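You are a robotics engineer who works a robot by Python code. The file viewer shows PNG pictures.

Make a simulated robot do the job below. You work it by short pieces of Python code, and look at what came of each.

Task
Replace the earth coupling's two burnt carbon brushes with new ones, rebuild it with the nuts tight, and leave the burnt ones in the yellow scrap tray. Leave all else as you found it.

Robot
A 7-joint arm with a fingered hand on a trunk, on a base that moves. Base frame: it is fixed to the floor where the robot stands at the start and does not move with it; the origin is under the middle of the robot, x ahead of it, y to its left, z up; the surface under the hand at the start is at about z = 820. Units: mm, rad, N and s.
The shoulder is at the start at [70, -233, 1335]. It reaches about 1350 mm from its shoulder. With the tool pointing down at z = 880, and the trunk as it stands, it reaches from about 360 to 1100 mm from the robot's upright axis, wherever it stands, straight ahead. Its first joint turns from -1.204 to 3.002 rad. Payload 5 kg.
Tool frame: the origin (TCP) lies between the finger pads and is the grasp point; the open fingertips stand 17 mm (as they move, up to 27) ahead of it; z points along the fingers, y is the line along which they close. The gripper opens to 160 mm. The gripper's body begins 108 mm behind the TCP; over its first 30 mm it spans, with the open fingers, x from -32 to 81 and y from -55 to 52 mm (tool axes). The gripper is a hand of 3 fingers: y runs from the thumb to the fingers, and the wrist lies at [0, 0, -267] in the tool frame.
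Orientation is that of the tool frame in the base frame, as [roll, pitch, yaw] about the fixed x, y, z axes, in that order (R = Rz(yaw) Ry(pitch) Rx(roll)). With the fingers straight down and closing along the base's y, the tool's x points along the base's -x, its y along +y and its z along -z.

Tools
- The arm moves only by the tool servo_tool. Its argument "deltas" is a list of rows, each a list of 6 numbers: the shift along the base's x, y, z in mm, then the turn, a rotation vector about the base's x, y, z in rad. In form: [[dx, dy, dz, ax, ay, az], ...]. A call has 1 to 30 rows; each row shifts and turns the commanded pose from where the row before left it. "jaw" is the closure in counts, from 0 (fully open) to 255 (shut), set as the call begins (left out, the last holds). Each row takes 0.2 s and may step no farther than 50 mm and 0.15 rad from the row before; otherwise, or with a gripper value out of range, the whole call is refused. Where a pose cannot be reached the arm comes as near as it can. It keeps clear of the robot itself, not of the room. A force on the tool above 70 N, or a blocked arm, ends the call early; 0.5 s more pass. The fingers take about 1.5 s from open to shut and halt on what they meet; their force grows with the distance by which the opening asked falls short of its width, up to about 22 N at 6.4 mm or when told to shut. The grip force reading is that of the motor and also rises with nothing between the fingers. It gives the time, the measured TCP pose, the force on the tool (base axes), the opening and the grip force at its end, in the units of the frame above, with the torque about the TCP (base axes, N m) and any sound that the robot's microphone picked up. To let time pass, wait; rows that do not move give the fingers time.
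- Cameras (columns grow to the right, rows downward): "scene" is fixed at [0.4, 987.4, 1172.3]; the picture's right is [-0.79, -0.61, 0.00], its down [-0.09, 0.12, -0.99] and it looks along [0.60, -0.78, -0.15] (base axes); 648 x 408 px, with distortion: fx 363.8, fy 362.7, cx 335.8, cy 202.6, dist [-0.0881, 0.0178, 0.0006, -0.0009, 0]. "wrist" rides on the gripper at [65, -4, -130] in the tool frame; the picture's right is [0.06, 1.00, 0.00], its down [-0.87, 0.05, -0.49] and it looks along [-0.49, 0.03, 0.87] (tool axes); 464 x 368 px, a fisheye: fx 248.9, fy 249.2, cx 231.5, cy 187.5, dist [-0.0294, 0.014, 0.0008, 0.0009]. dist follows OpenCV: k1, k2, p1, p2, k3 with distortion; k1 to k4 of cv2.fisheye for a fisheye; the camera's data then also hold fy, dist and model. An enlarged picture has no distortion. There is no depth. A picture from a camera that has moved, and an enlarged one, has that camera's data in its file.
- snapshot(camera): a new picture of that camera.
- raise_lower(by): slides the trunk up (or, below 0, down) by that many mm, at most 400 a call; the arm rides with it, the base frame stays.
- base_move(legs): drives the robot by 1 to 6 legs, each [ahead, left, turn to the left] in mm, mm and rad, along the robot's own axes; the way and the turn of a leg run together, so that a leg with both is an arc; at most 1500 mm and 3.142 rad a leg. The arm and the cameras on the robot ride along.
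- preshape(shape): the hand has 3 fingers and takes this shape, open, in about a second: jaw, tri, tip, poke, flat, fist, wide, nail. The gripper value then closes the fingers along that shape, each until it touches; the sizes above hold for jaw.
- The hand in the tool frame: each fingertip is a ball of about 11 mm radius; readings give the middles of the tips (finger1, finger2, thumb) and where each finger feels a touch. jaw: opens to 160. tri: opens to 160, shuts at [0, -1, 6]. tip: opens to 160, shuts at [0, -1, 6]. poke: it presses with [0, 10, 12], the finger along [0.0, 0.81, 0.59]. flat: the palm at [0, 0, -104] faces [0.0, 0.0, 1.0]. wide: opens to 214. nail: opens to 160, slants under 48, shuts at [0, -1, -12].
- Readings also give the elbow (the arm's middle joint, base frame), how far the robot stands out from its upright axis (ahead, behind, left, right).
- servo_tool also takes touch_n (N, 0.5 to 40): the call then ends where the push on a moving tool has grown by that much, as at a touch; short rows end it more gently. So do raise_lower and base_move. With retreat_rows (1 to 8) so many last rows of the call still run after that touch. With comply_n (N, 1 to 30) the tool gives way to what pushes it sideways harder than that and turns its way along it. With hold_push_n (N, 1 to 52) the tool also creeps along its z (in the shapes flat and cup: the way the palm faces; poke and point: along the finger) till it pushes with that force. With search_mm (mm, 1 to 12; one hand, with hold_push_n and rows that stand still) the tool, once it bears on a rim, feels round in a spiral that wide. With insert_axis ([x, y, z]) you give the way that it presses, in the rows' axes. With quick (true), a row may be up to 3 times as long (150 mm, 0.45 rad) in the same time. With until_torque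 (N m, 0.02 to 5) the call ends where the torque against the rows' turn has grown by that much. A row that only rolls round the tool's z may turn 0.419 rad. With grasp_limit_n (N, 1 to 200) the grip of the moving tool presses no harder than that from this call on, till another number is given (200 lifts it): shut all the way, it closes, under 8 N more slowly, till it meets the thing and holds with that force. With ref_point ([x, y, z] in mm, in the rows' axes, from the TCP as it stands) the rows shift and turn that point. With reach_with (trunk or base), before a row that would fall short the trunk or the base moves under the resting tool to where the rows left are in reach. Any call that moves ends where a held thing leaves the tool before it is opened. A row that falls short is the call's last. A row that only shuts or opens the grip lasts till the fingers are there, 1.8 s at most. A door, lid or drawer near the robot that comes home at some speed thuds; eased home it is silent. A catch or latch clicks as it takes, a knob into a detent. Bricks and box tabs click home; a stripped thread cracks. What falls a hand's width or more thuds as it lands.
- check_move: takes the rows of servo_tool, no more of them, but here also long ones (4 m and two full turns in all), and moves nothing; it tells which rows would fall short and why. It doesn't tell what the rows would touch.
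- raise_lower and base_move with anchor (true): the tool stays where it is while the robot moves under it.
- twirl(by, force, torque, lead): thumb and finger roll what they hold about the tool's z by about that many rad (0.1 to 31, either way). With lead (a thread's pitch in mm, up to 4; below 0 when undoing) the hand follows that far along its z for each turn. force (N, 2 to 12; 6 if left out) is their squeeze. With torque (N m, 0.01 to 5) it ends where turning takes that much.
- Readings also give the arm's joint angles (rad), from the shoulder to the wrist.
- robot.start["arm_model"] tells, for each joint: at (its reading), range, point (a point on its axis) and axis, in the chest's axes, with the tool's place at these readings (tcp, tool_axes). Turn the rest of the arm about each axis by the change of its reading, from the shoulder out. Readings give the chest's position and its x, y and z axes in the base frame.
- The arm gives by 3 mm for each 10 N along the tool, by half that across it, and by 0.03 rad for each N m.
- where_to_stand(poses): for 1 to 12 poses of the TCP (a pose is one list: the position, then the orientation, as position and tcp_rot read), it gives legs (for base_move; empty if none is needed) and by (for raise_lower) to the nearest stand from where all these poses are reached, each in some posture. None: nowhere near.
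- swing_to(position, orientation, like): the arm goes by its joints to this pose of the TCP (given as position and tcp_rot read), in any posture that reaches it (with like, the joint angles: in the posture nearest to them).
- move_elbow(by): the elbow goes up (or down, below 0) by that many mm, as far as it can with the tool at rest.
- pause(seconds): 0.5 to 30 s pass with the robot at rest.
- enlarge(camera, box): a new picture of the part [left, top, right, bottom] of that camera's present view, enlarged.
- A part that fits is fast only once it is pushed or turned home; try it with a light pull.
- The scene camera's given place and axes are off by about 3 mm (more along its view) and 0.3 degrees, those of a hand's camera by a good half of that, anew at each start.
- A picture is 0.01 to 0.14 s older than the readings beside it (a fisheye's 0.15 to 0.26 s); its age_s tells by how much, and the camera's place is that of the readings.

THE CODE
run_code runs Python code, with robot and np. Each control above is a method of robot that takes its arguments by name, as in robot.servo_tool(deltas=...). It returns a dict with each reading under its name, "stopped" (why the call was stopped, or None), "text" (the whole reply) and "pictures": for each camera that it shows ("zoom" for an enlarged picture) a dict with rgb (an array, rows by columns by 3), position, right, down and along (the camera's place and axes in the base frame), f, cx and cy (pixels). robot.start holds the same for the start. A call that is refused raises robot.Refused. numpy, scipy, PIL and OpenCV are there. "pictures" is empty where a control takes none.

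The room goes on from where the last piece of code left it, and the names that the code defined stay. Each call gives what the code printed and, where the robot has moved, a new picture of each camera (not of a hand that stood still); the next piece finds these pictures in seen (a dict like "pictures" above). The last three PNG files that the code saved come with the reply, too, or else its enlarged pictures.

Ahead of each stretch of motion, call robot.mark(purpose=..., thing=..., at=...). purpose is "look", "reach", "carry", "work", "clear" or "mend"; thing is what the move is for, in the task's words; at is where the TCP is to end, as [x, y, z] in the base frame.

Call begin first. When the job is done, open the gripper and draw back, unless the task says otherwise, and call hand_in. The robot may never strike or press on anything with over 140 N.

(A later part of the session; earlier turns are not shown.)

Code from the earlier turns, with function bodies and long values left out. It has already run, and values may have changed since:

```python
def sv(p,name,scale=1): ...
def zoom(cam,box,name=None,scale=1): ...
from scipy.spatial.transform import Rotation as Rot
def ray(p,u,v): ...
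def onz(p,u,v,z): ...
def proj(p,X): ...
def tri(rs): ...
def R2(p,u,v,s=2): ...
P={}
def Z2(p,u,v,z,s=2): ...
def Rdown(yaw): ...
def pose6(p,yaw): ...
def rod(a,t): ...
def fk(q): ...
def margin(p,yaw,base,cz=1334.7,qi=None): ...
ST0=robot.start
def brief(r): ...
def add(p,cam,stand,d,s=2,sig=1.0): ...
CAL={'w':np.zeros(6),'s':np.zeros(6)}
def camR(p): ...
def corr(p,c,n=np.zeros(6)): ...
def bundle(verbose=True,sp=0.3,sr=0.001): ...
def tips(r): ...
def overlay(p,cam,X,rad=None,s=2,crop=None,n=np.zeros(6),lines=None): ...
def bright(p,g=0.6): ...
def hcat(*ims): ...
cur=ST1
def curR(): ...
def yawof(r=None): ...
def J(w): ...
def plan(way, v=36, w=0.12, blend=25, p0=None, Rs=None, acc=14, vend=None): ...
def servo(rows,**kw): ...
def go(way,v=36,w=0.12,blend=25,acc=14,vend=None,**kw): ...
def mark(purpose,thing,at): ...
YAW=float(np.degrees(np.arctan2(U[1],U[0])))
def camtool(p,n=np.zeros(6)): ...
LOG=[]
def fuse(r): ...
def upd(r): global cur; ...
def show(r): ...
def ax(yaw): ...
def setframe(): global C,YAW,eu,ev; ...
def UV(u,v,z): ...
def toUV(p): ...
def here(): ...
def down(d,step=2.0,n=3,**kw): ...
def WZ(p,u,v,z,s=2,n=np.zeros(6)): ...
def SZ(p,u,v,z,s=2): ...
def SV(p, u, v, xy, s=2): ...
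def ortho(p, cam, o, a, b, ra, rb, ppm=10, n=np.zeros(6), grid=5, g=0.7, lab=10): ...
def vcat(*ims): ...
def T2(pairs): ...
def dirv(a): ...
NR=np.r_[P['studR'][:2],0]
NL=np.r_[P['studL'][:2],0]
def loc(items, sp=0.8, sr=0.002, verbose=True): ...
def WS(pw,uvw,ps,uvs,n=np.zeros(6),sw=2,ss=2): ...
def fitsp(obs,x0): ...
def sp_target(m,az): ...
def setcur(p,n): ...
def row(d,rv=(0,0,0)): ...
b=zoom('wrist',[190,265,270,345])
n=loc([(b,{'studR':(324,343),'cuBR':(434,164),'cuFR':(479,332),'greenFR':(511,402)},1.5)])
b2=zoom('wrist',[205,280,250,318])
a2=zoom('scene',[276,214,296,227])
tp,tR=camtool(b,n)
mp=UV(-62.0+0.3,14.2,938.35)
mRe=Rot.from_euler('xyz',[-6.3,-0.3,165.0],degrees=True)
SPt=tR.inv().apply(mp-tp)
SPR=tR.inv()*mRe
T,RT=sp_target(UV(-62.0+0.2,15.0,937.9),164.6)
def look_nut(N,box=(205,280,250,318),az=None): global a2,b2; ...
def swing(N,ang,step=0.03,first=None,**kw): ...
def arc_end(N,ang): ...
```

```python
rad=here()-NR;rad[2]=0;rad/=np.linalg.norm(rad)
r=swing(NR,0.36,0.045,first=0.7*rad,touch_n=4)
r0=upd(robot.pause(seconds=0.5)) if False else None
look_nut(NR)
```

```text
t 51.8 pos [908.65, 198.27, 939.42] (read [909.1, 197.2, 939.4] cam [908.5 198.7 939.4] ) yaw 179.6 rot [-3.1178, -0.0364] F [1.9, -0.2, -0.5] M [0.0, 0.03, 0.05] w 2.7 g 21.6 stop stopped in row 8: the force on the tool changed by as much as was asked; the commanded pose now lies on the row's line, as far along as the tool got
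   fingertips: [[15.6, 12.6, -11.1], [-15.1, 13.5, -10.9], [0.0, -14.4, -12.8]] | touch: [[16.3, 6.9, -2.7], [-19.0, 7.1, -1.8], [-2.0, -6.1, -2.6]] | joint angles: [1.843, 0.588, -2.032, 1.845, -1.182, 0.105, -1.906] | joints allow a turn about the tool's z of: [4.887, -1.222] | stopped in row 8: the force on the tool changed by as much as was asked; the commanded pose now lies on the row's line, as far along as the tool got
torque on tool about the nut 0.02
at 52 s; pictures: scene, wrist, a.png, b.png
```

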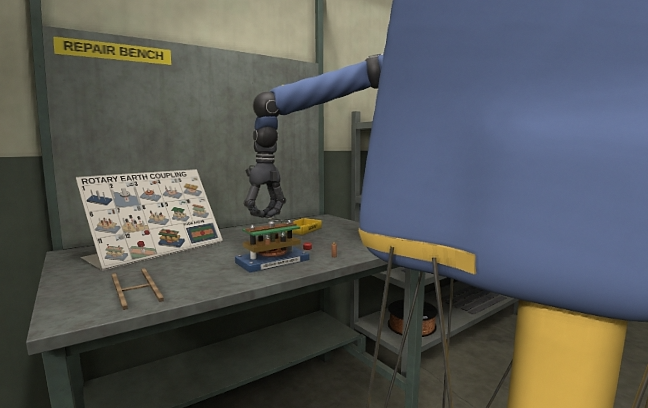

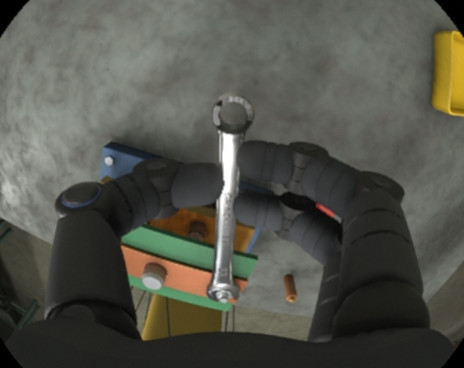

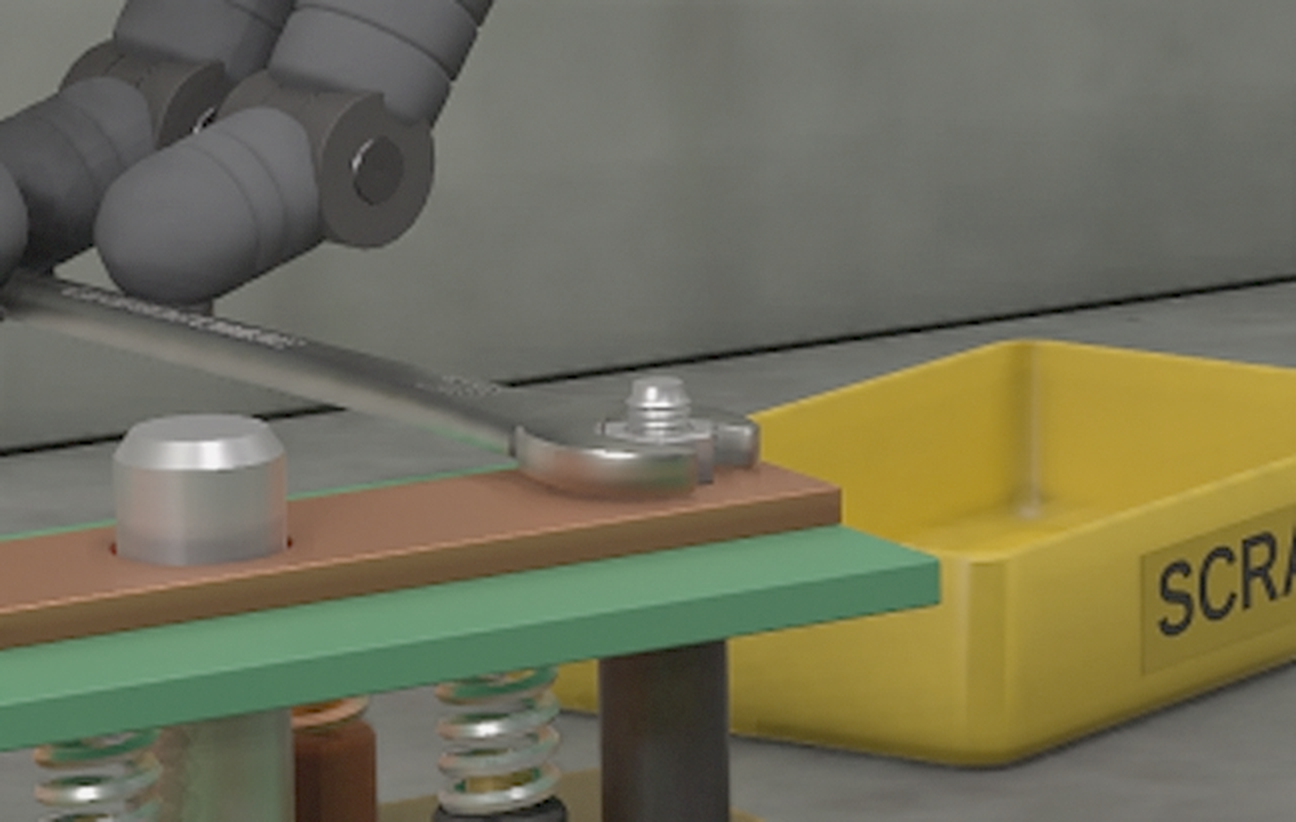

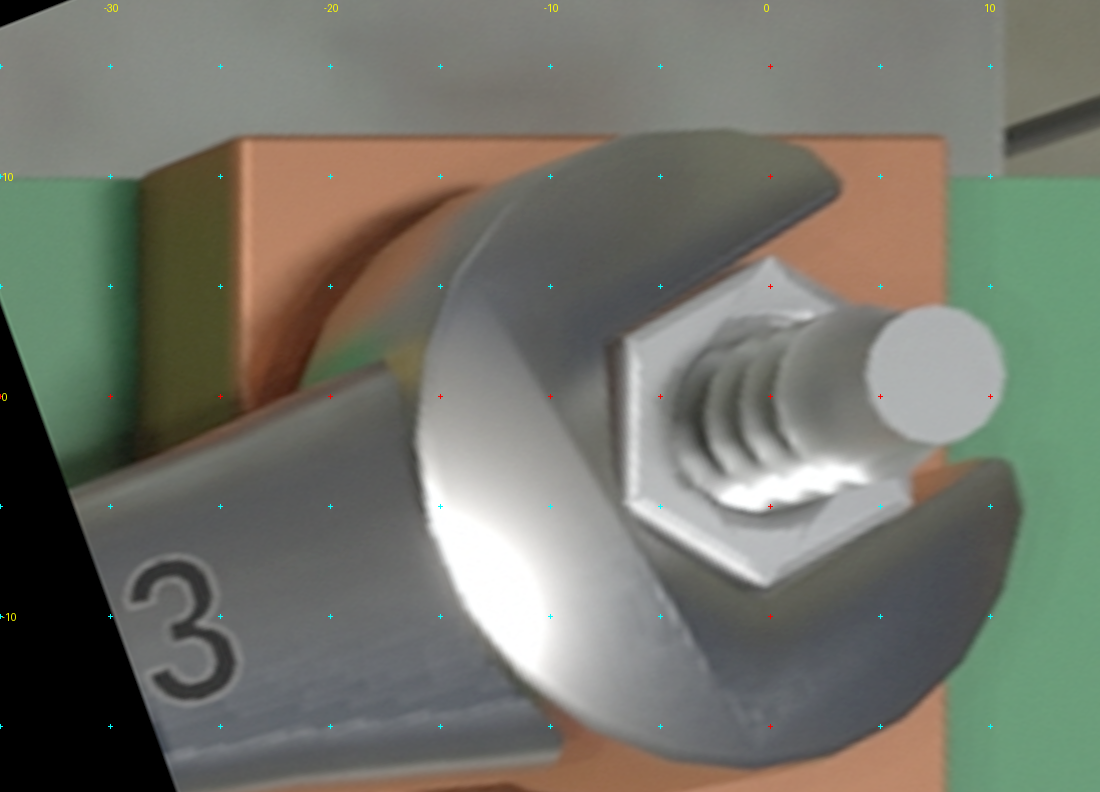

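```python
Ra=Rot.from_euler('xyz',[-3.1129,-0.0370,np.radians(148.65-180)])
print(LOG[-3][0]['tcp_rot'],LOG[-4][0]['tcp_rot'])
T=np.array([908.2,134.1,939.4])+(P['studL']-P['studR'])*[1,1,0]+3*ev
out=-dirv(YAW+90+31)
mark('clear','right nut',here()+18*out)
r=servo([row(4*out),row(7*out),row(7*out)])
mark('carry','spanner',T)
way=[(here()+22*out+[0,0,1],curR()),(T+22*ev-15*eu+[0,0,1],Ra),(T,Ra)]
r=go(way,v=22,w=0.1,blend=20,acc=10,vend=6)
look_nut(NL)
```

```text
[-3.114, -0.037, -0.55] [-3.112, -0.034, -0.547]
t 52.9 pos [926.19, 202.5, 939.82] (read [927.2, 202.7, 940.3] cam [925.8 202.4 939.6] ) yaw 179.7 rot [-3.1182, -0.0354] F [0.5, 0.1, -0.3] M [0.02, -0.02, -0.02] w 2.4 g 22.1 stop None
   fingertips: [[15.6, 12.6, -11.1], [-14.6, 13.3, -11.4], [0.0, -14.4, -12.8]] | touch: [[16.5, 5.6, -4.2], [-18.8, 6.1, -1.2], [-1.0, -7.5, -1.5]] | joint angles: [1.836, 0.567, -2.03, 1.798, -1.183, 0.119, -1.929] | joints allow a turn about the tool's z of: [4.887, -1.222]
t 55.4 pos [947.61, 252.6, 938.83] (read [948.2, 252.0, 938.5] cam [947.4 252.9 939. ] ) yaw 148.3 rot [-3.1109, -0.0387] F [8.7, -3.3, -0.5] M [0.01, 0.0, -0.13] w 2.9 g 21.7 stop None
   fingertips: [[15.6, 12.6, -11.1], [-14.6, 13.3, -11.4], [0.0, -14.3, -12.9]] | touch: [[12.1, 5.3, -2.7], [-14.3, 6.4, -0.6], [-6.9, -6.8, -1.2]] | joint angles: [1.784, 0.483, -1.951, 1.726, -1.244, 0.094, -1.361] | joints allow a turn about the tool's z of: [4.363, -1.745]
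at 55 s; pictures: scene, wrist, a.png, b.png
```

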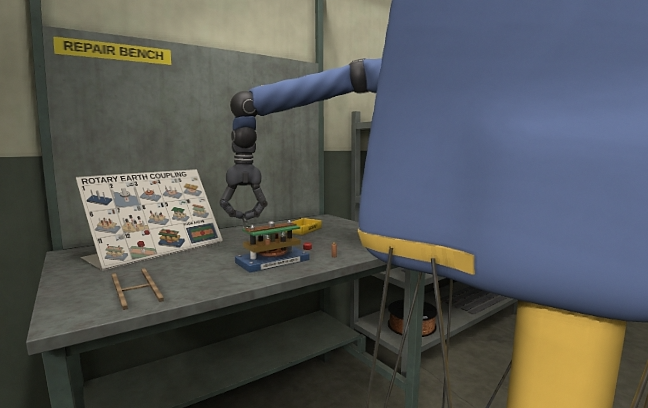

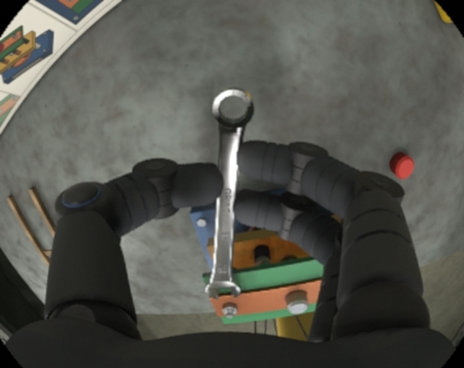

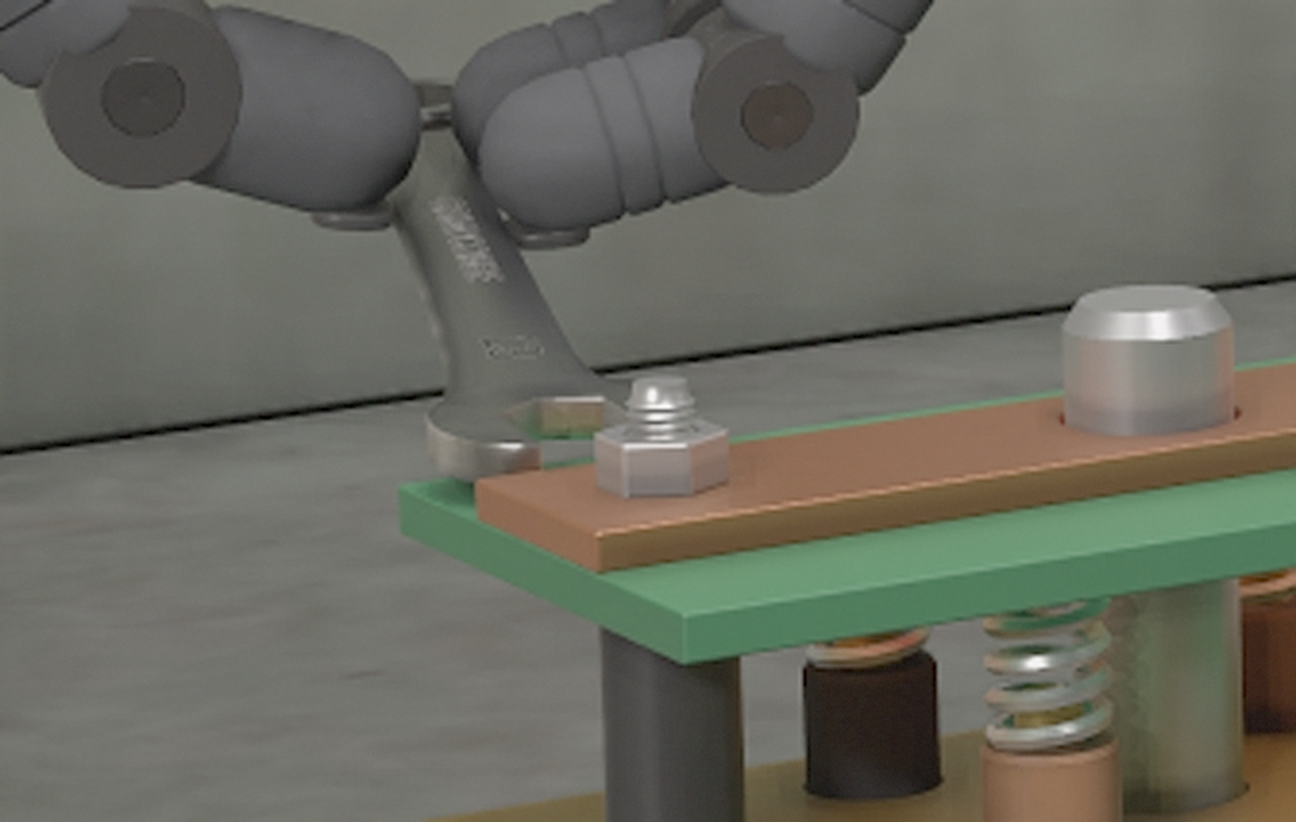

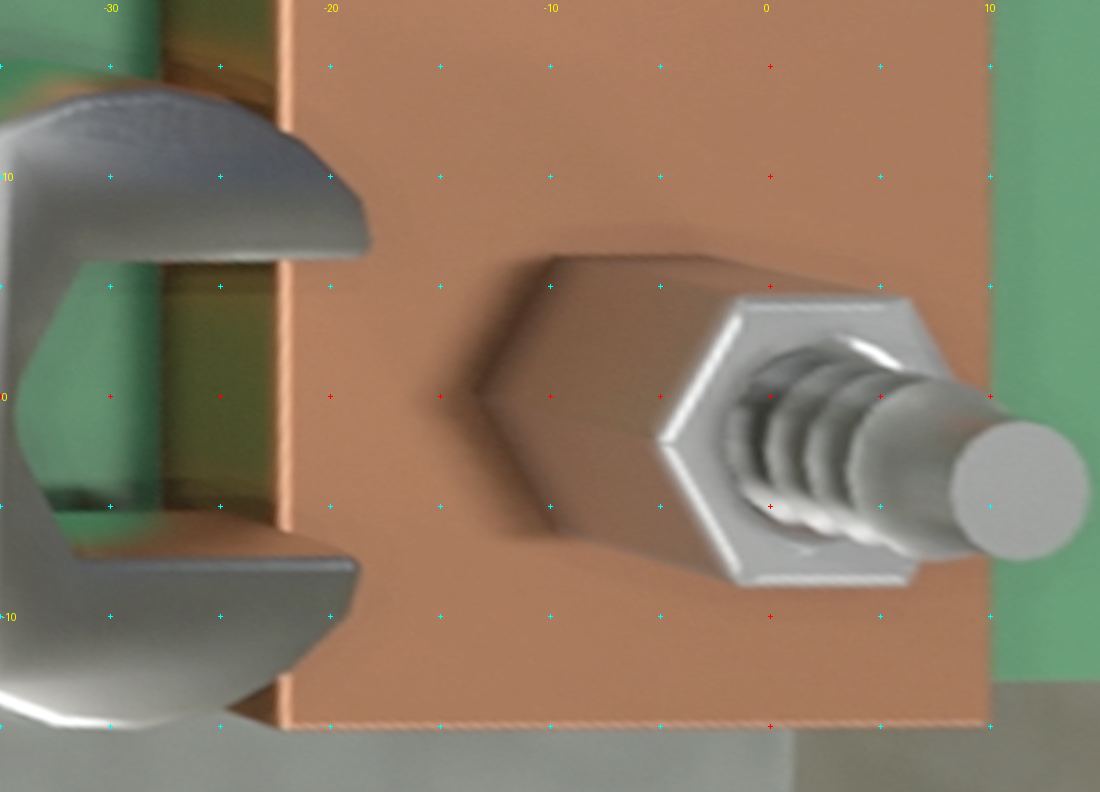

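```python
b=zoom('wrist',[190,265,270,345]);sv(bright(b),'b.png',2)
```

```text
at 55 s; pictures: b.png
```

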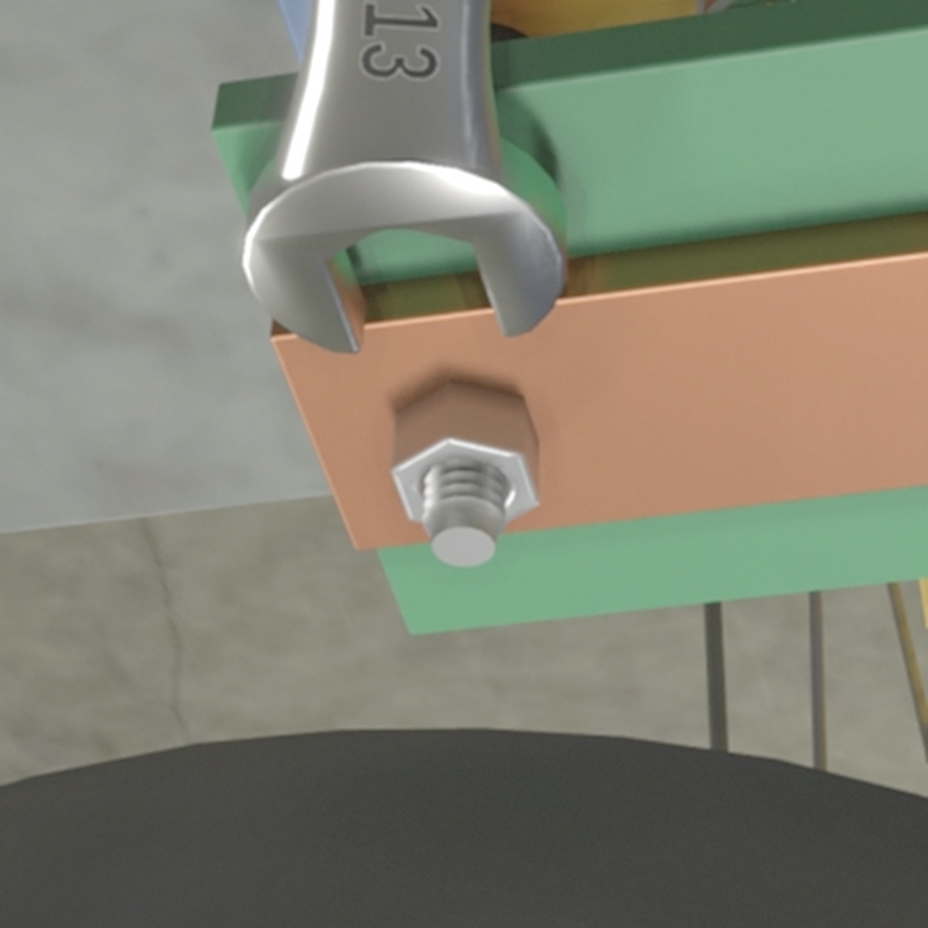

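```python
n=loc([(b,{'studL':(463,546),'cuBL':(272,339),'cuFL':(357,549),'greenBL':(213,127),'greenFL':(412,634)},2)])
TL,e1=WS(b,(357,350),a2,(541,444),n);print(toUV(TL),e1,toUV(WZ(b,507,335,TL[2],n=n)))
mark('mend','spanner',here()-7*ev+[0,0,3])
r=servo([row(2.5*ev),row(0.5*ev+[0,0,2.5]),row(-2*ev+[0,0,0.5])]+[row(-2.8*ev)]*3)
look_nut(NL)
```

```text
loc [ 0.16 -1.23 -1.02 -0.73 -0.78  0.59] res [ 1.5 -0.9  0.1 -1.3 -0.6  0.3 -0.2  0.8 -0.5  0.6]
[ 69.57  16.66 934.72] [0.28, 0.28] [ 54.83  15.96 934.72]
t 57.1 pos [939.36, 254.71, 942.44] (read [939.6, 255.3, 942.3] cam [939.3 254.5 942.5] ) yaw 148.0 rot [-3.1101, -0.037] F [8.1, -1.9, 1.0] M [0.03, 0.0, -0.25] w 3.1 g 21.7 stop None
   fingertips: [[15.6, 12.6, -11.1], [-14.6, 13.3, -11.4], [0.0, -14.3, -12.9]] | touch: [[20.2, 5.8, -1.0], [-10.1, 5.8, -1.5], [-7.1, -7.1, -0.7]] | joint angles: [1.787, 0.489, -1.944, 1.745, -1.25, 0.093, -1.34] | joints allow a turn about the tool's z of: [4.363, -1.745]
at 57 s; pictures: scene, wrist, a.png, b.png
```

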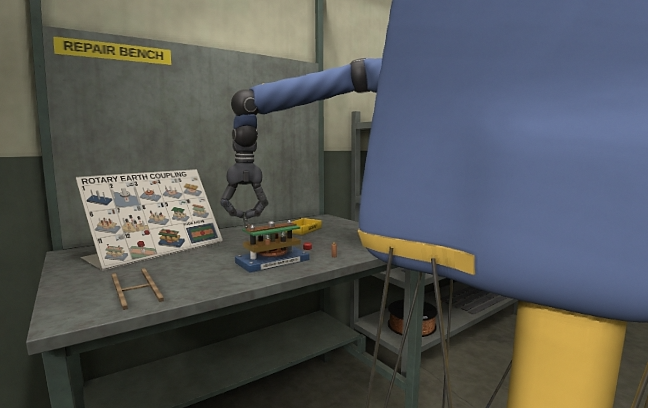

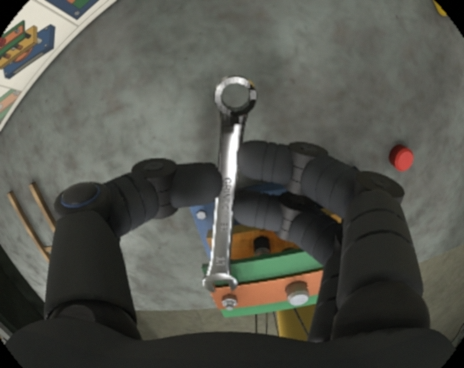

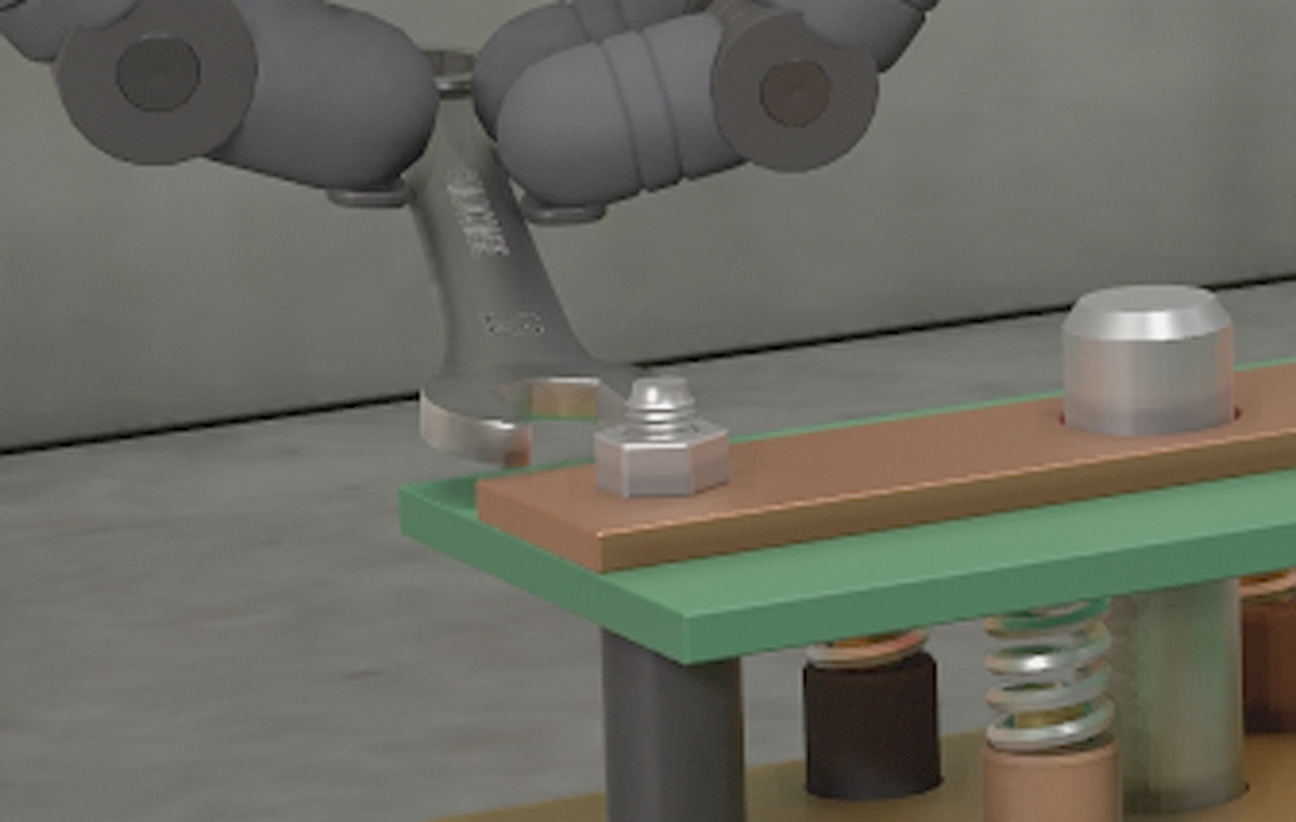

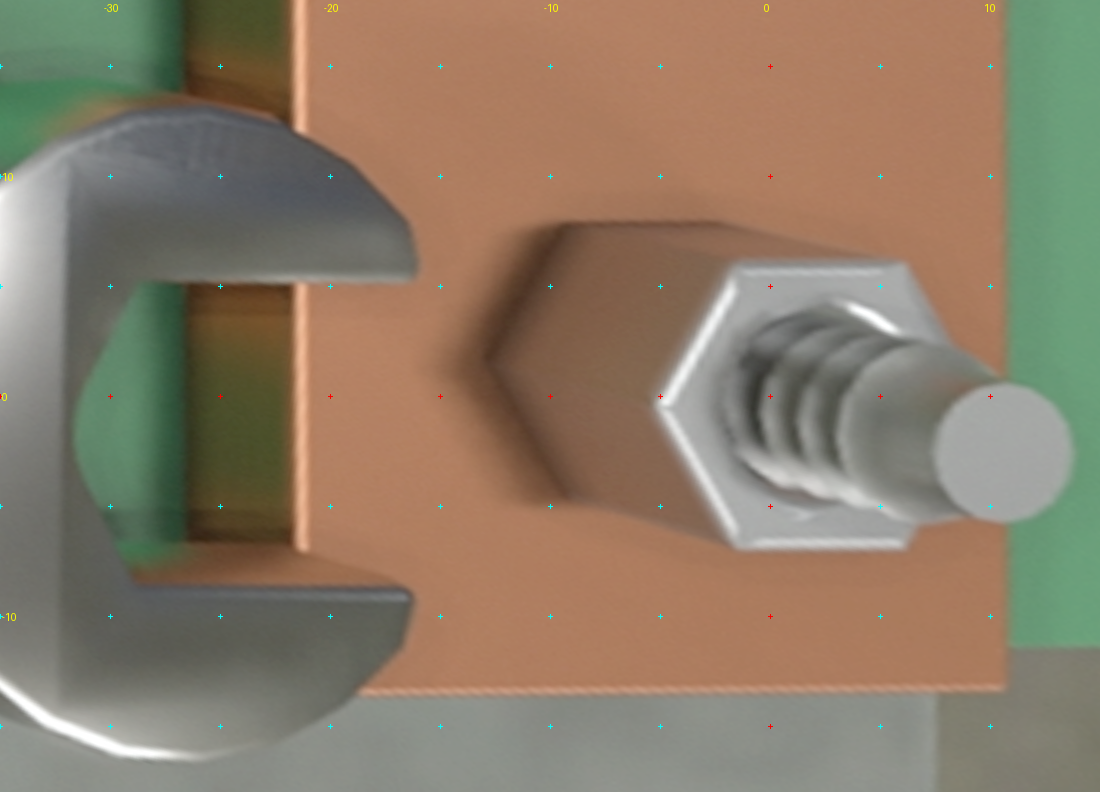

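```python
mark('mend','spanner',here()+3*ev+[0,0,2.5])
r=servo([row(3*ev),row(0.5*ev+[0,0,2.5]-1.5*eu)])
look_nut(NL,box=(200,272,255,315));sv(bright(b2),'c.png',2)
```

```text
t 58.0 pos [940.03, 253.85, 944.29] (read [940.3, 253.1, 945.4] cam [939.9 254.2 943.8] ) yaw 148.5 rot [-3.1111, -0.0345] F [-0.2, -0.2, 0.7] M [-0.02, 0.0, 0.01] w 0.0 g 22.3 stop None
   fingertips: [[15.0, 4.7, -14.9], [-14.8, 4.5, -16.1], [0.0, -5.8, -17.8]] | joint angles: [1.787, 0.489, -1.944, 1.74, -1.251, 0.098, -1.356] | joints allow a turn about the tool's z of: [4.363, -1.745]
at 58 s; pictures: scene, wrist, a.png, b.png, c.png
```

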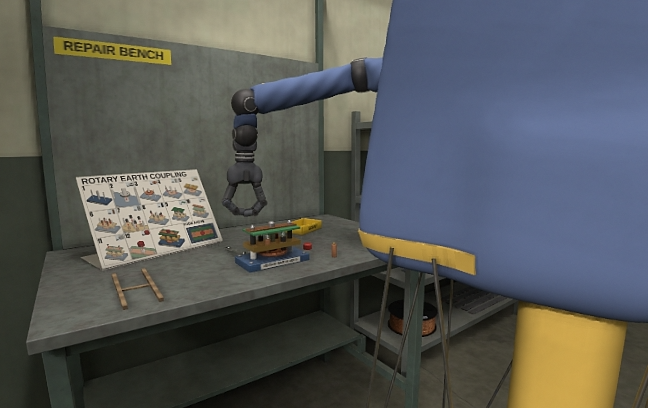

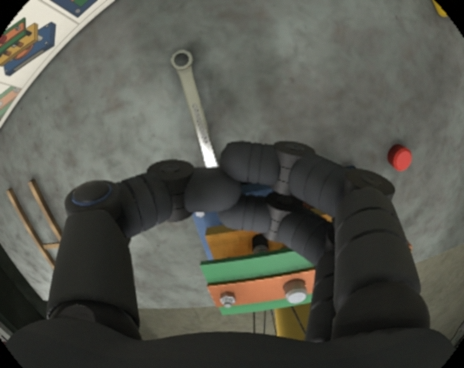

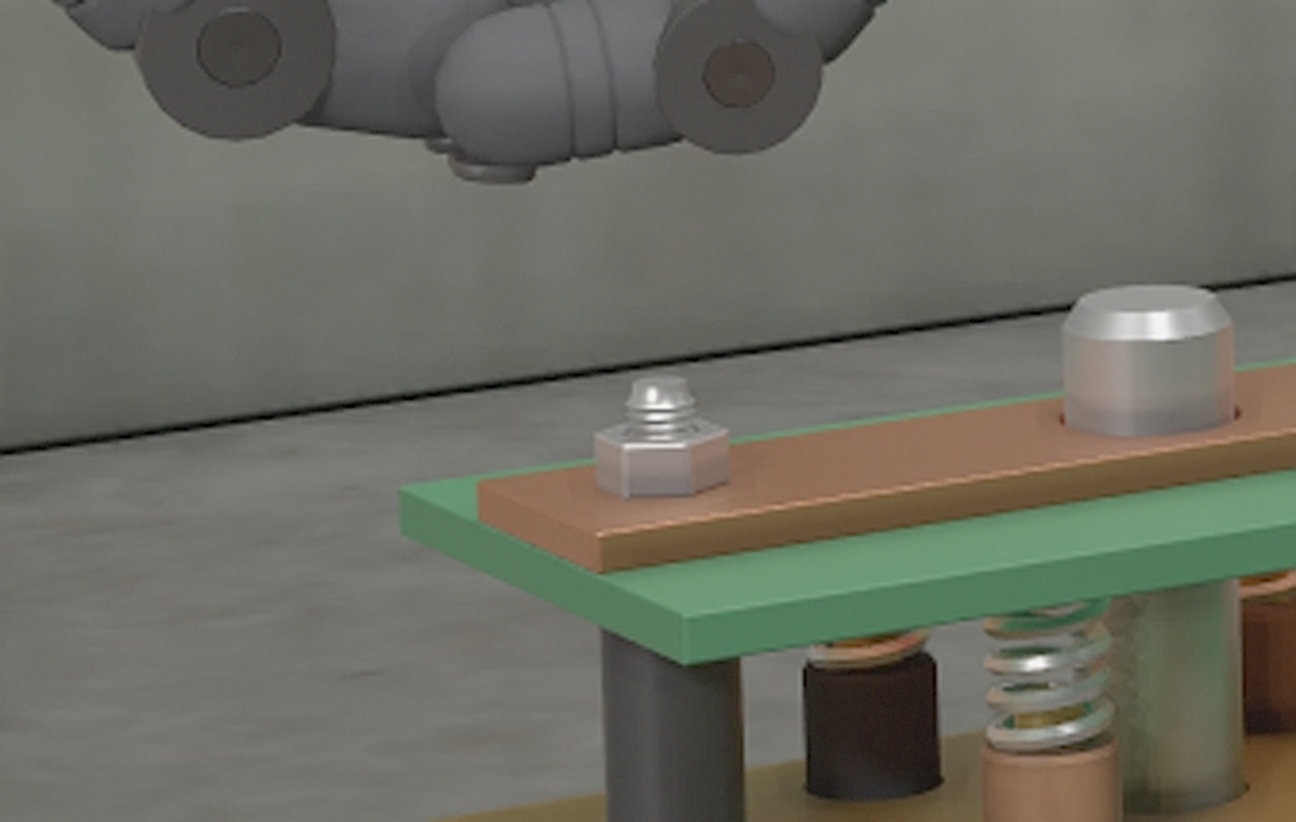

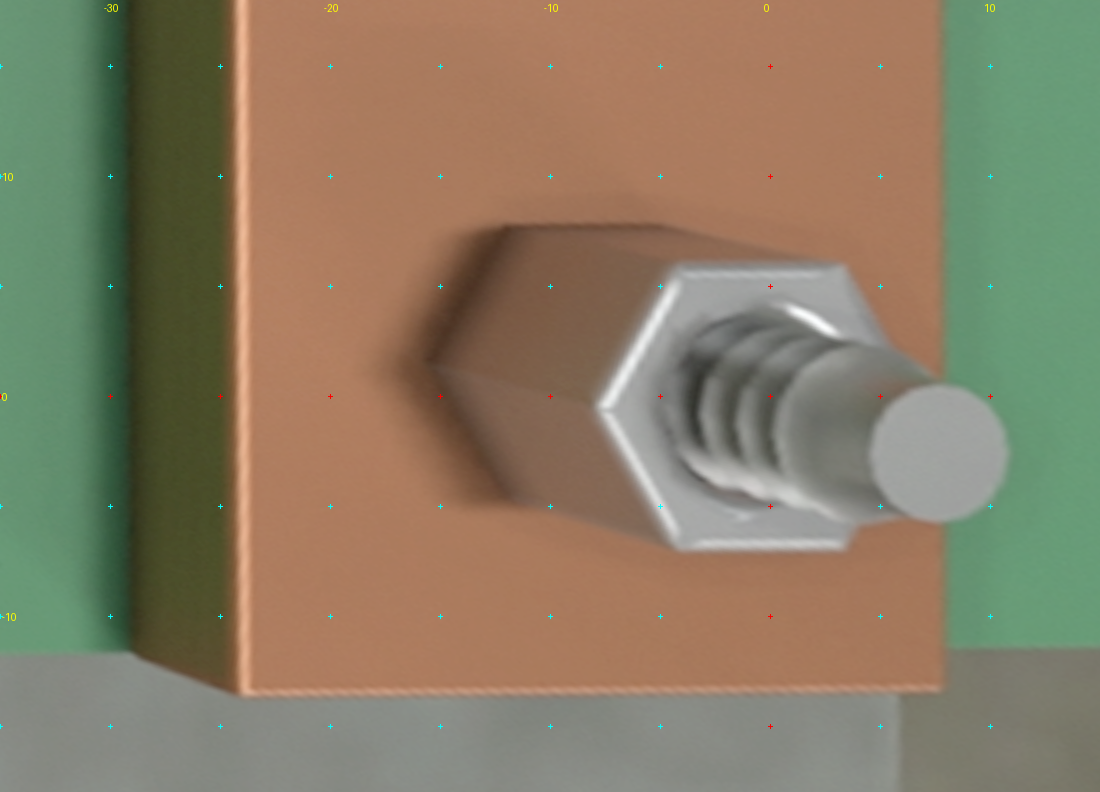

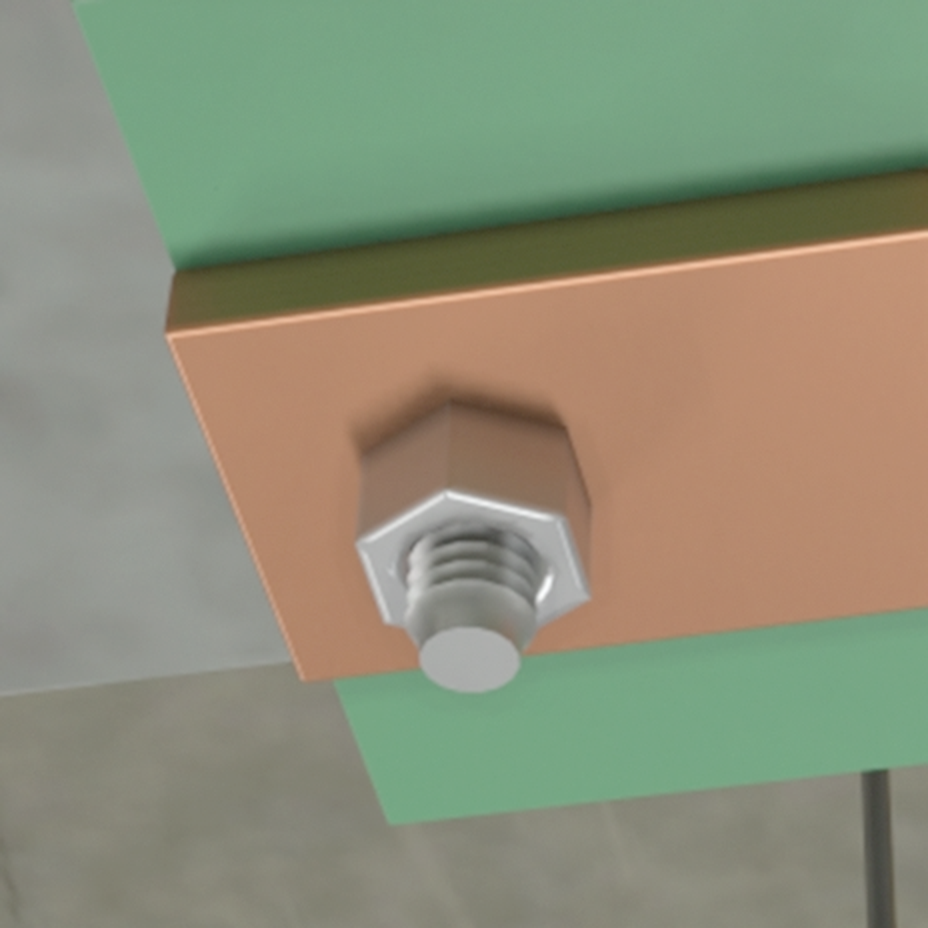

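```python
T=NL+[0,0,985]
mark('reach','left nut',T)
r=upd(robot.preshape(shape='tip'));show(r)
WS0=zoom('wrist',[140,30,300,230]);sv(bright(WS0),'a.png',2);STS=cur
r=go([(here()+[-20,10,45],155),(T,164.4)],blend=30,jaw=J(24),v=25)
b=zoom('wrist',[150,100,320,270]);sv(bright(b),'b.png',2)
a=zoom('scene',[225,195,290,240]);sv(bright(a),'c.png',2)
```

```text
t 59.4 pos [940.13, 253.85, 944.19] (read [940.4, 253.1, 945.3] cam [940.  254.2 943.7] ) yaw 148.5 rot [-3.1111, -0.0345] F [0.2, 0.3, 0.0] M [-0.01, 0.01, 0.01] w 159.6 g 0.0 stop None
   fingertips: [[15.0, 85.7, 8.3], [-15.1, 86.1, 8.1], [-0.4, -88.4, 5.8]] | joint angles: [1.787, 0.489, -1.944, 1.74, -1.251, 0.098, -1.356]
t 62.0 pos [827.8, 315.21, 982.69] (read [827.8, 315.5, 983.6] cam [827.8 315.1 982.3] ) yaw 164.2 rot [-3.1396, -0.0078] F [0.0, -0.7, 0.5] M [-0.02, 0.02, 0.02] w 24.7 g 1.3 stop None
   fingertips: [[15.3, 20.8, 6.5], [-15.4, 20.6, 7.0], [0.1, -25.0, 5.3]] | joint angles: [1.888, 0.429, -1.958, 1.977, -1.23, 0.155, -1.346] | joints allow a turn about the tool's z of: [4.363, -1.745]
at 62 s; pictures: scene, wrist, a.png, b.png, c.png
```

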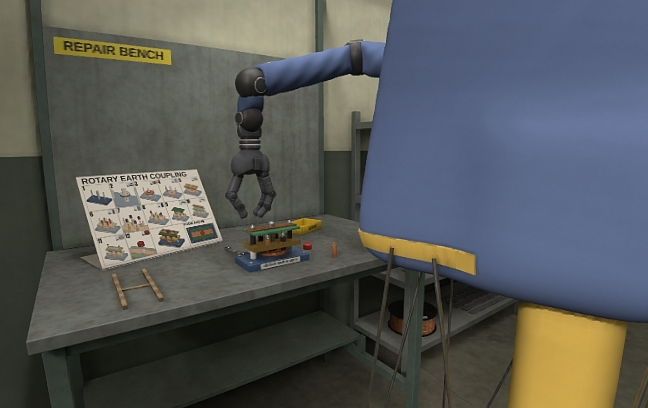

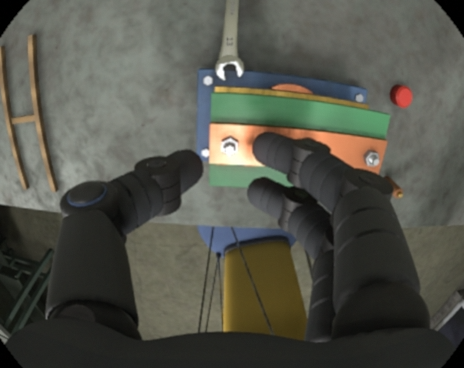

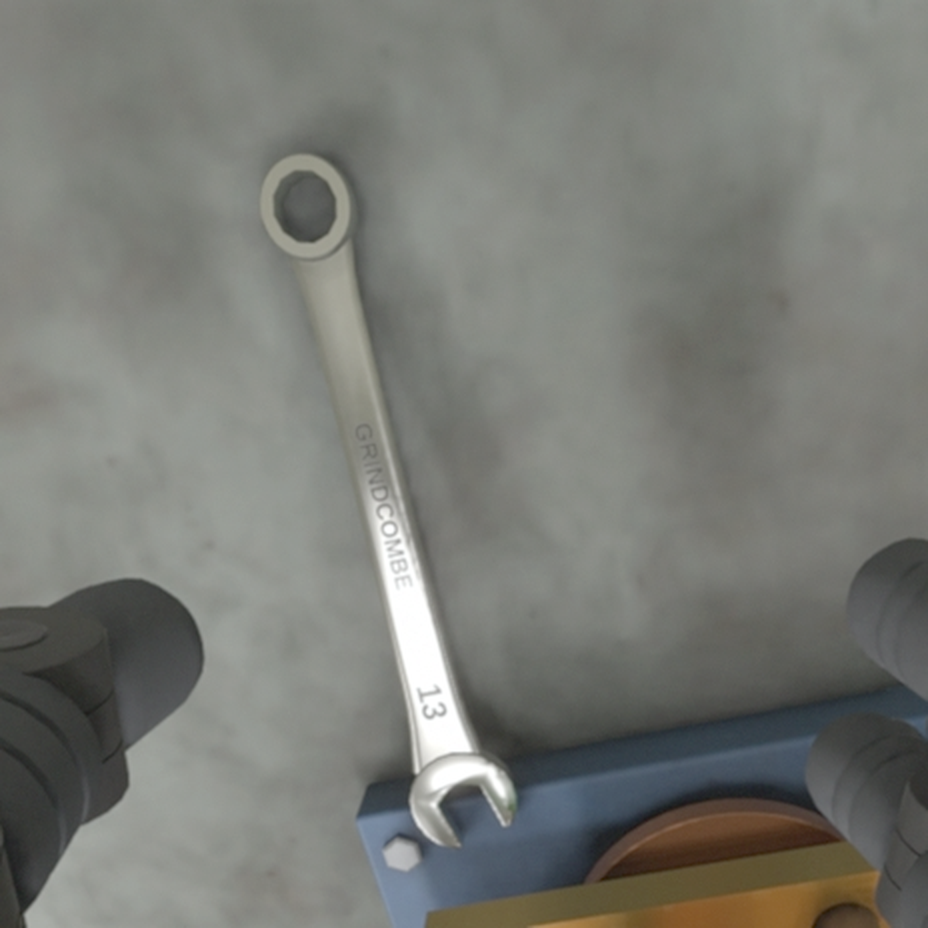

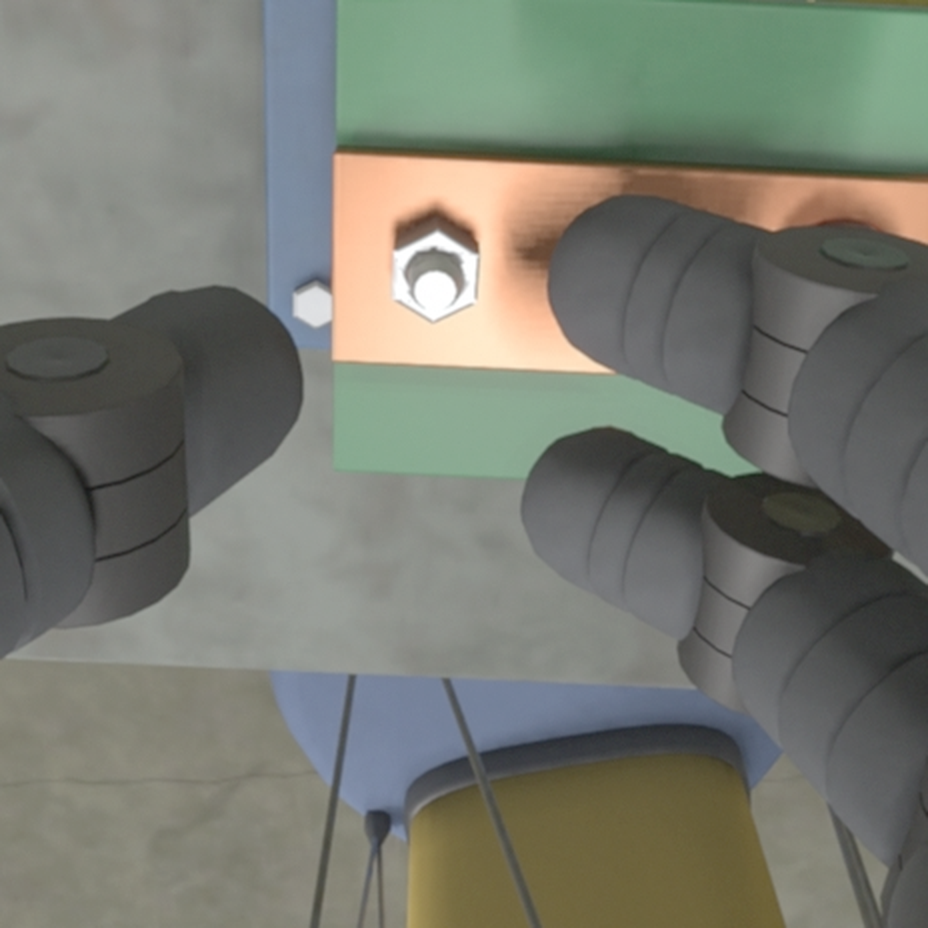

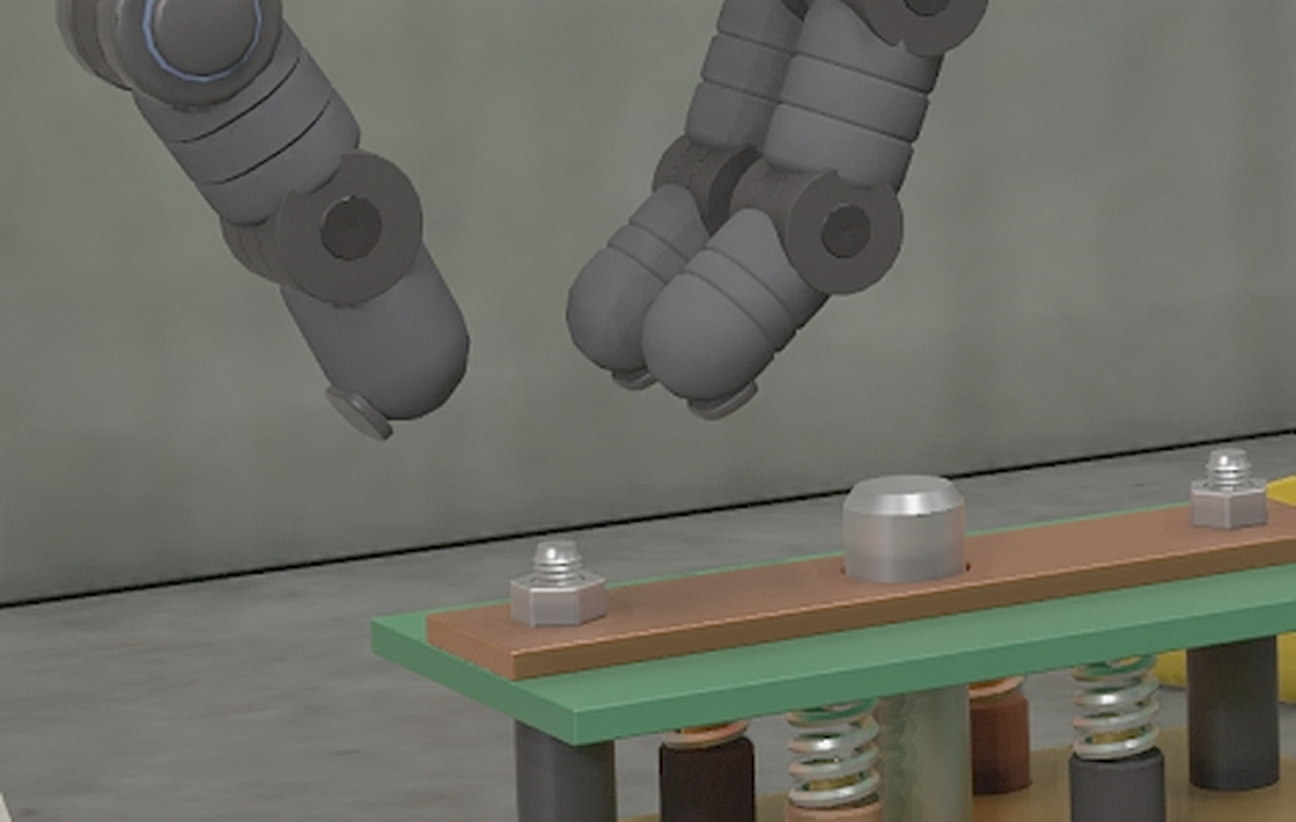

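```python
n=loc([(b,{'studL':(432,290),'cuBL':(335,153),'cuFL':(333,360),'greenFL':(334,468),'boltFL':(313,304)},2)])
setcur(b,n);print(toUV(here()))
ex,ey=ax(164.4)
T=NL+[0,0,955]
mark('reach','left nut',NL+[0,0,950])
r=go([(T,164.4)],v=14,acc=8,vend=6)
r=down(9,1.2,2.5)
def look2(X=None,wb=(175,110,295,230),hw=25):
    global b2,a2
    b2=zoom('wrist',wb);sv(bright(b2),'b.png',2)
    X=here() if X is None else X
    u,v=proj(corr(ST0['pictures']['scene'],CAL['s']),X)[0]
    a2=zoom('scene',[u-hw,v-hw*.63,u+hw,v+hw*.63]);sv(bright(a2),'a.png',2)
look2(NL+[0,0,945])
```

```text
loc [-0.69  1.26  1.48  0.66  4.57 -0.25] res [ 2.2  0.7 -0.8 -0.8 -1.5 -1.  -1.1  0.4  2.   1.9]
[ 62.29   0.24 984.07]
t 63.1 pos [827.54, 316.82, 955.51] (read [828.5, 315.9, 955.8] cam [827.1 317.2 955.4] ) yaw 164.5 rot [-3.1399, -0.0039] F [0.1, -0.8, 0.4] M [0.03, -0.02, 0.0] w 24.1 g 0.1 stop None
   fingertips: [[14.9, 21.7, 6.1], [-15.4, 22.5, 5.8], [-0.3, -22.4, 5.6]] | joint angles: [1.861, 0.421, -1.981, 1.969, -1.206, 0.126, -1.356] | joints allow a turn about the tool's z of: [4.363, -1.745]
t 65.0 pos [826.31, 315.62, 950.5] (read [827.5, 315.6, 950.5] cam [825.8 315.6 950.5] ) yaw 164.5 rot [3.1387, -0.003] F [-0.3, -1.8, 4.1] M [0.0, 0.03, -0.01] w 25.4 g 0.1 stop None
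   fingertips: [[14.9, 21.7, 6.1], [-14.6, 23.1, 6.1], [-0.3, -22.4, 5.6]] | touch: [[12.8, 19.9, 17.7], [-13.2, 21.2, 18.5], -] | joint angles: [1.852, 0.417, -1.984, 1.965, -1.206, 0.12, -1.358] | joints allow a turn about the tool's z of: [4.363, -1.745]
at 65 s; pictures: scene, wrist, b.png, a.png
```

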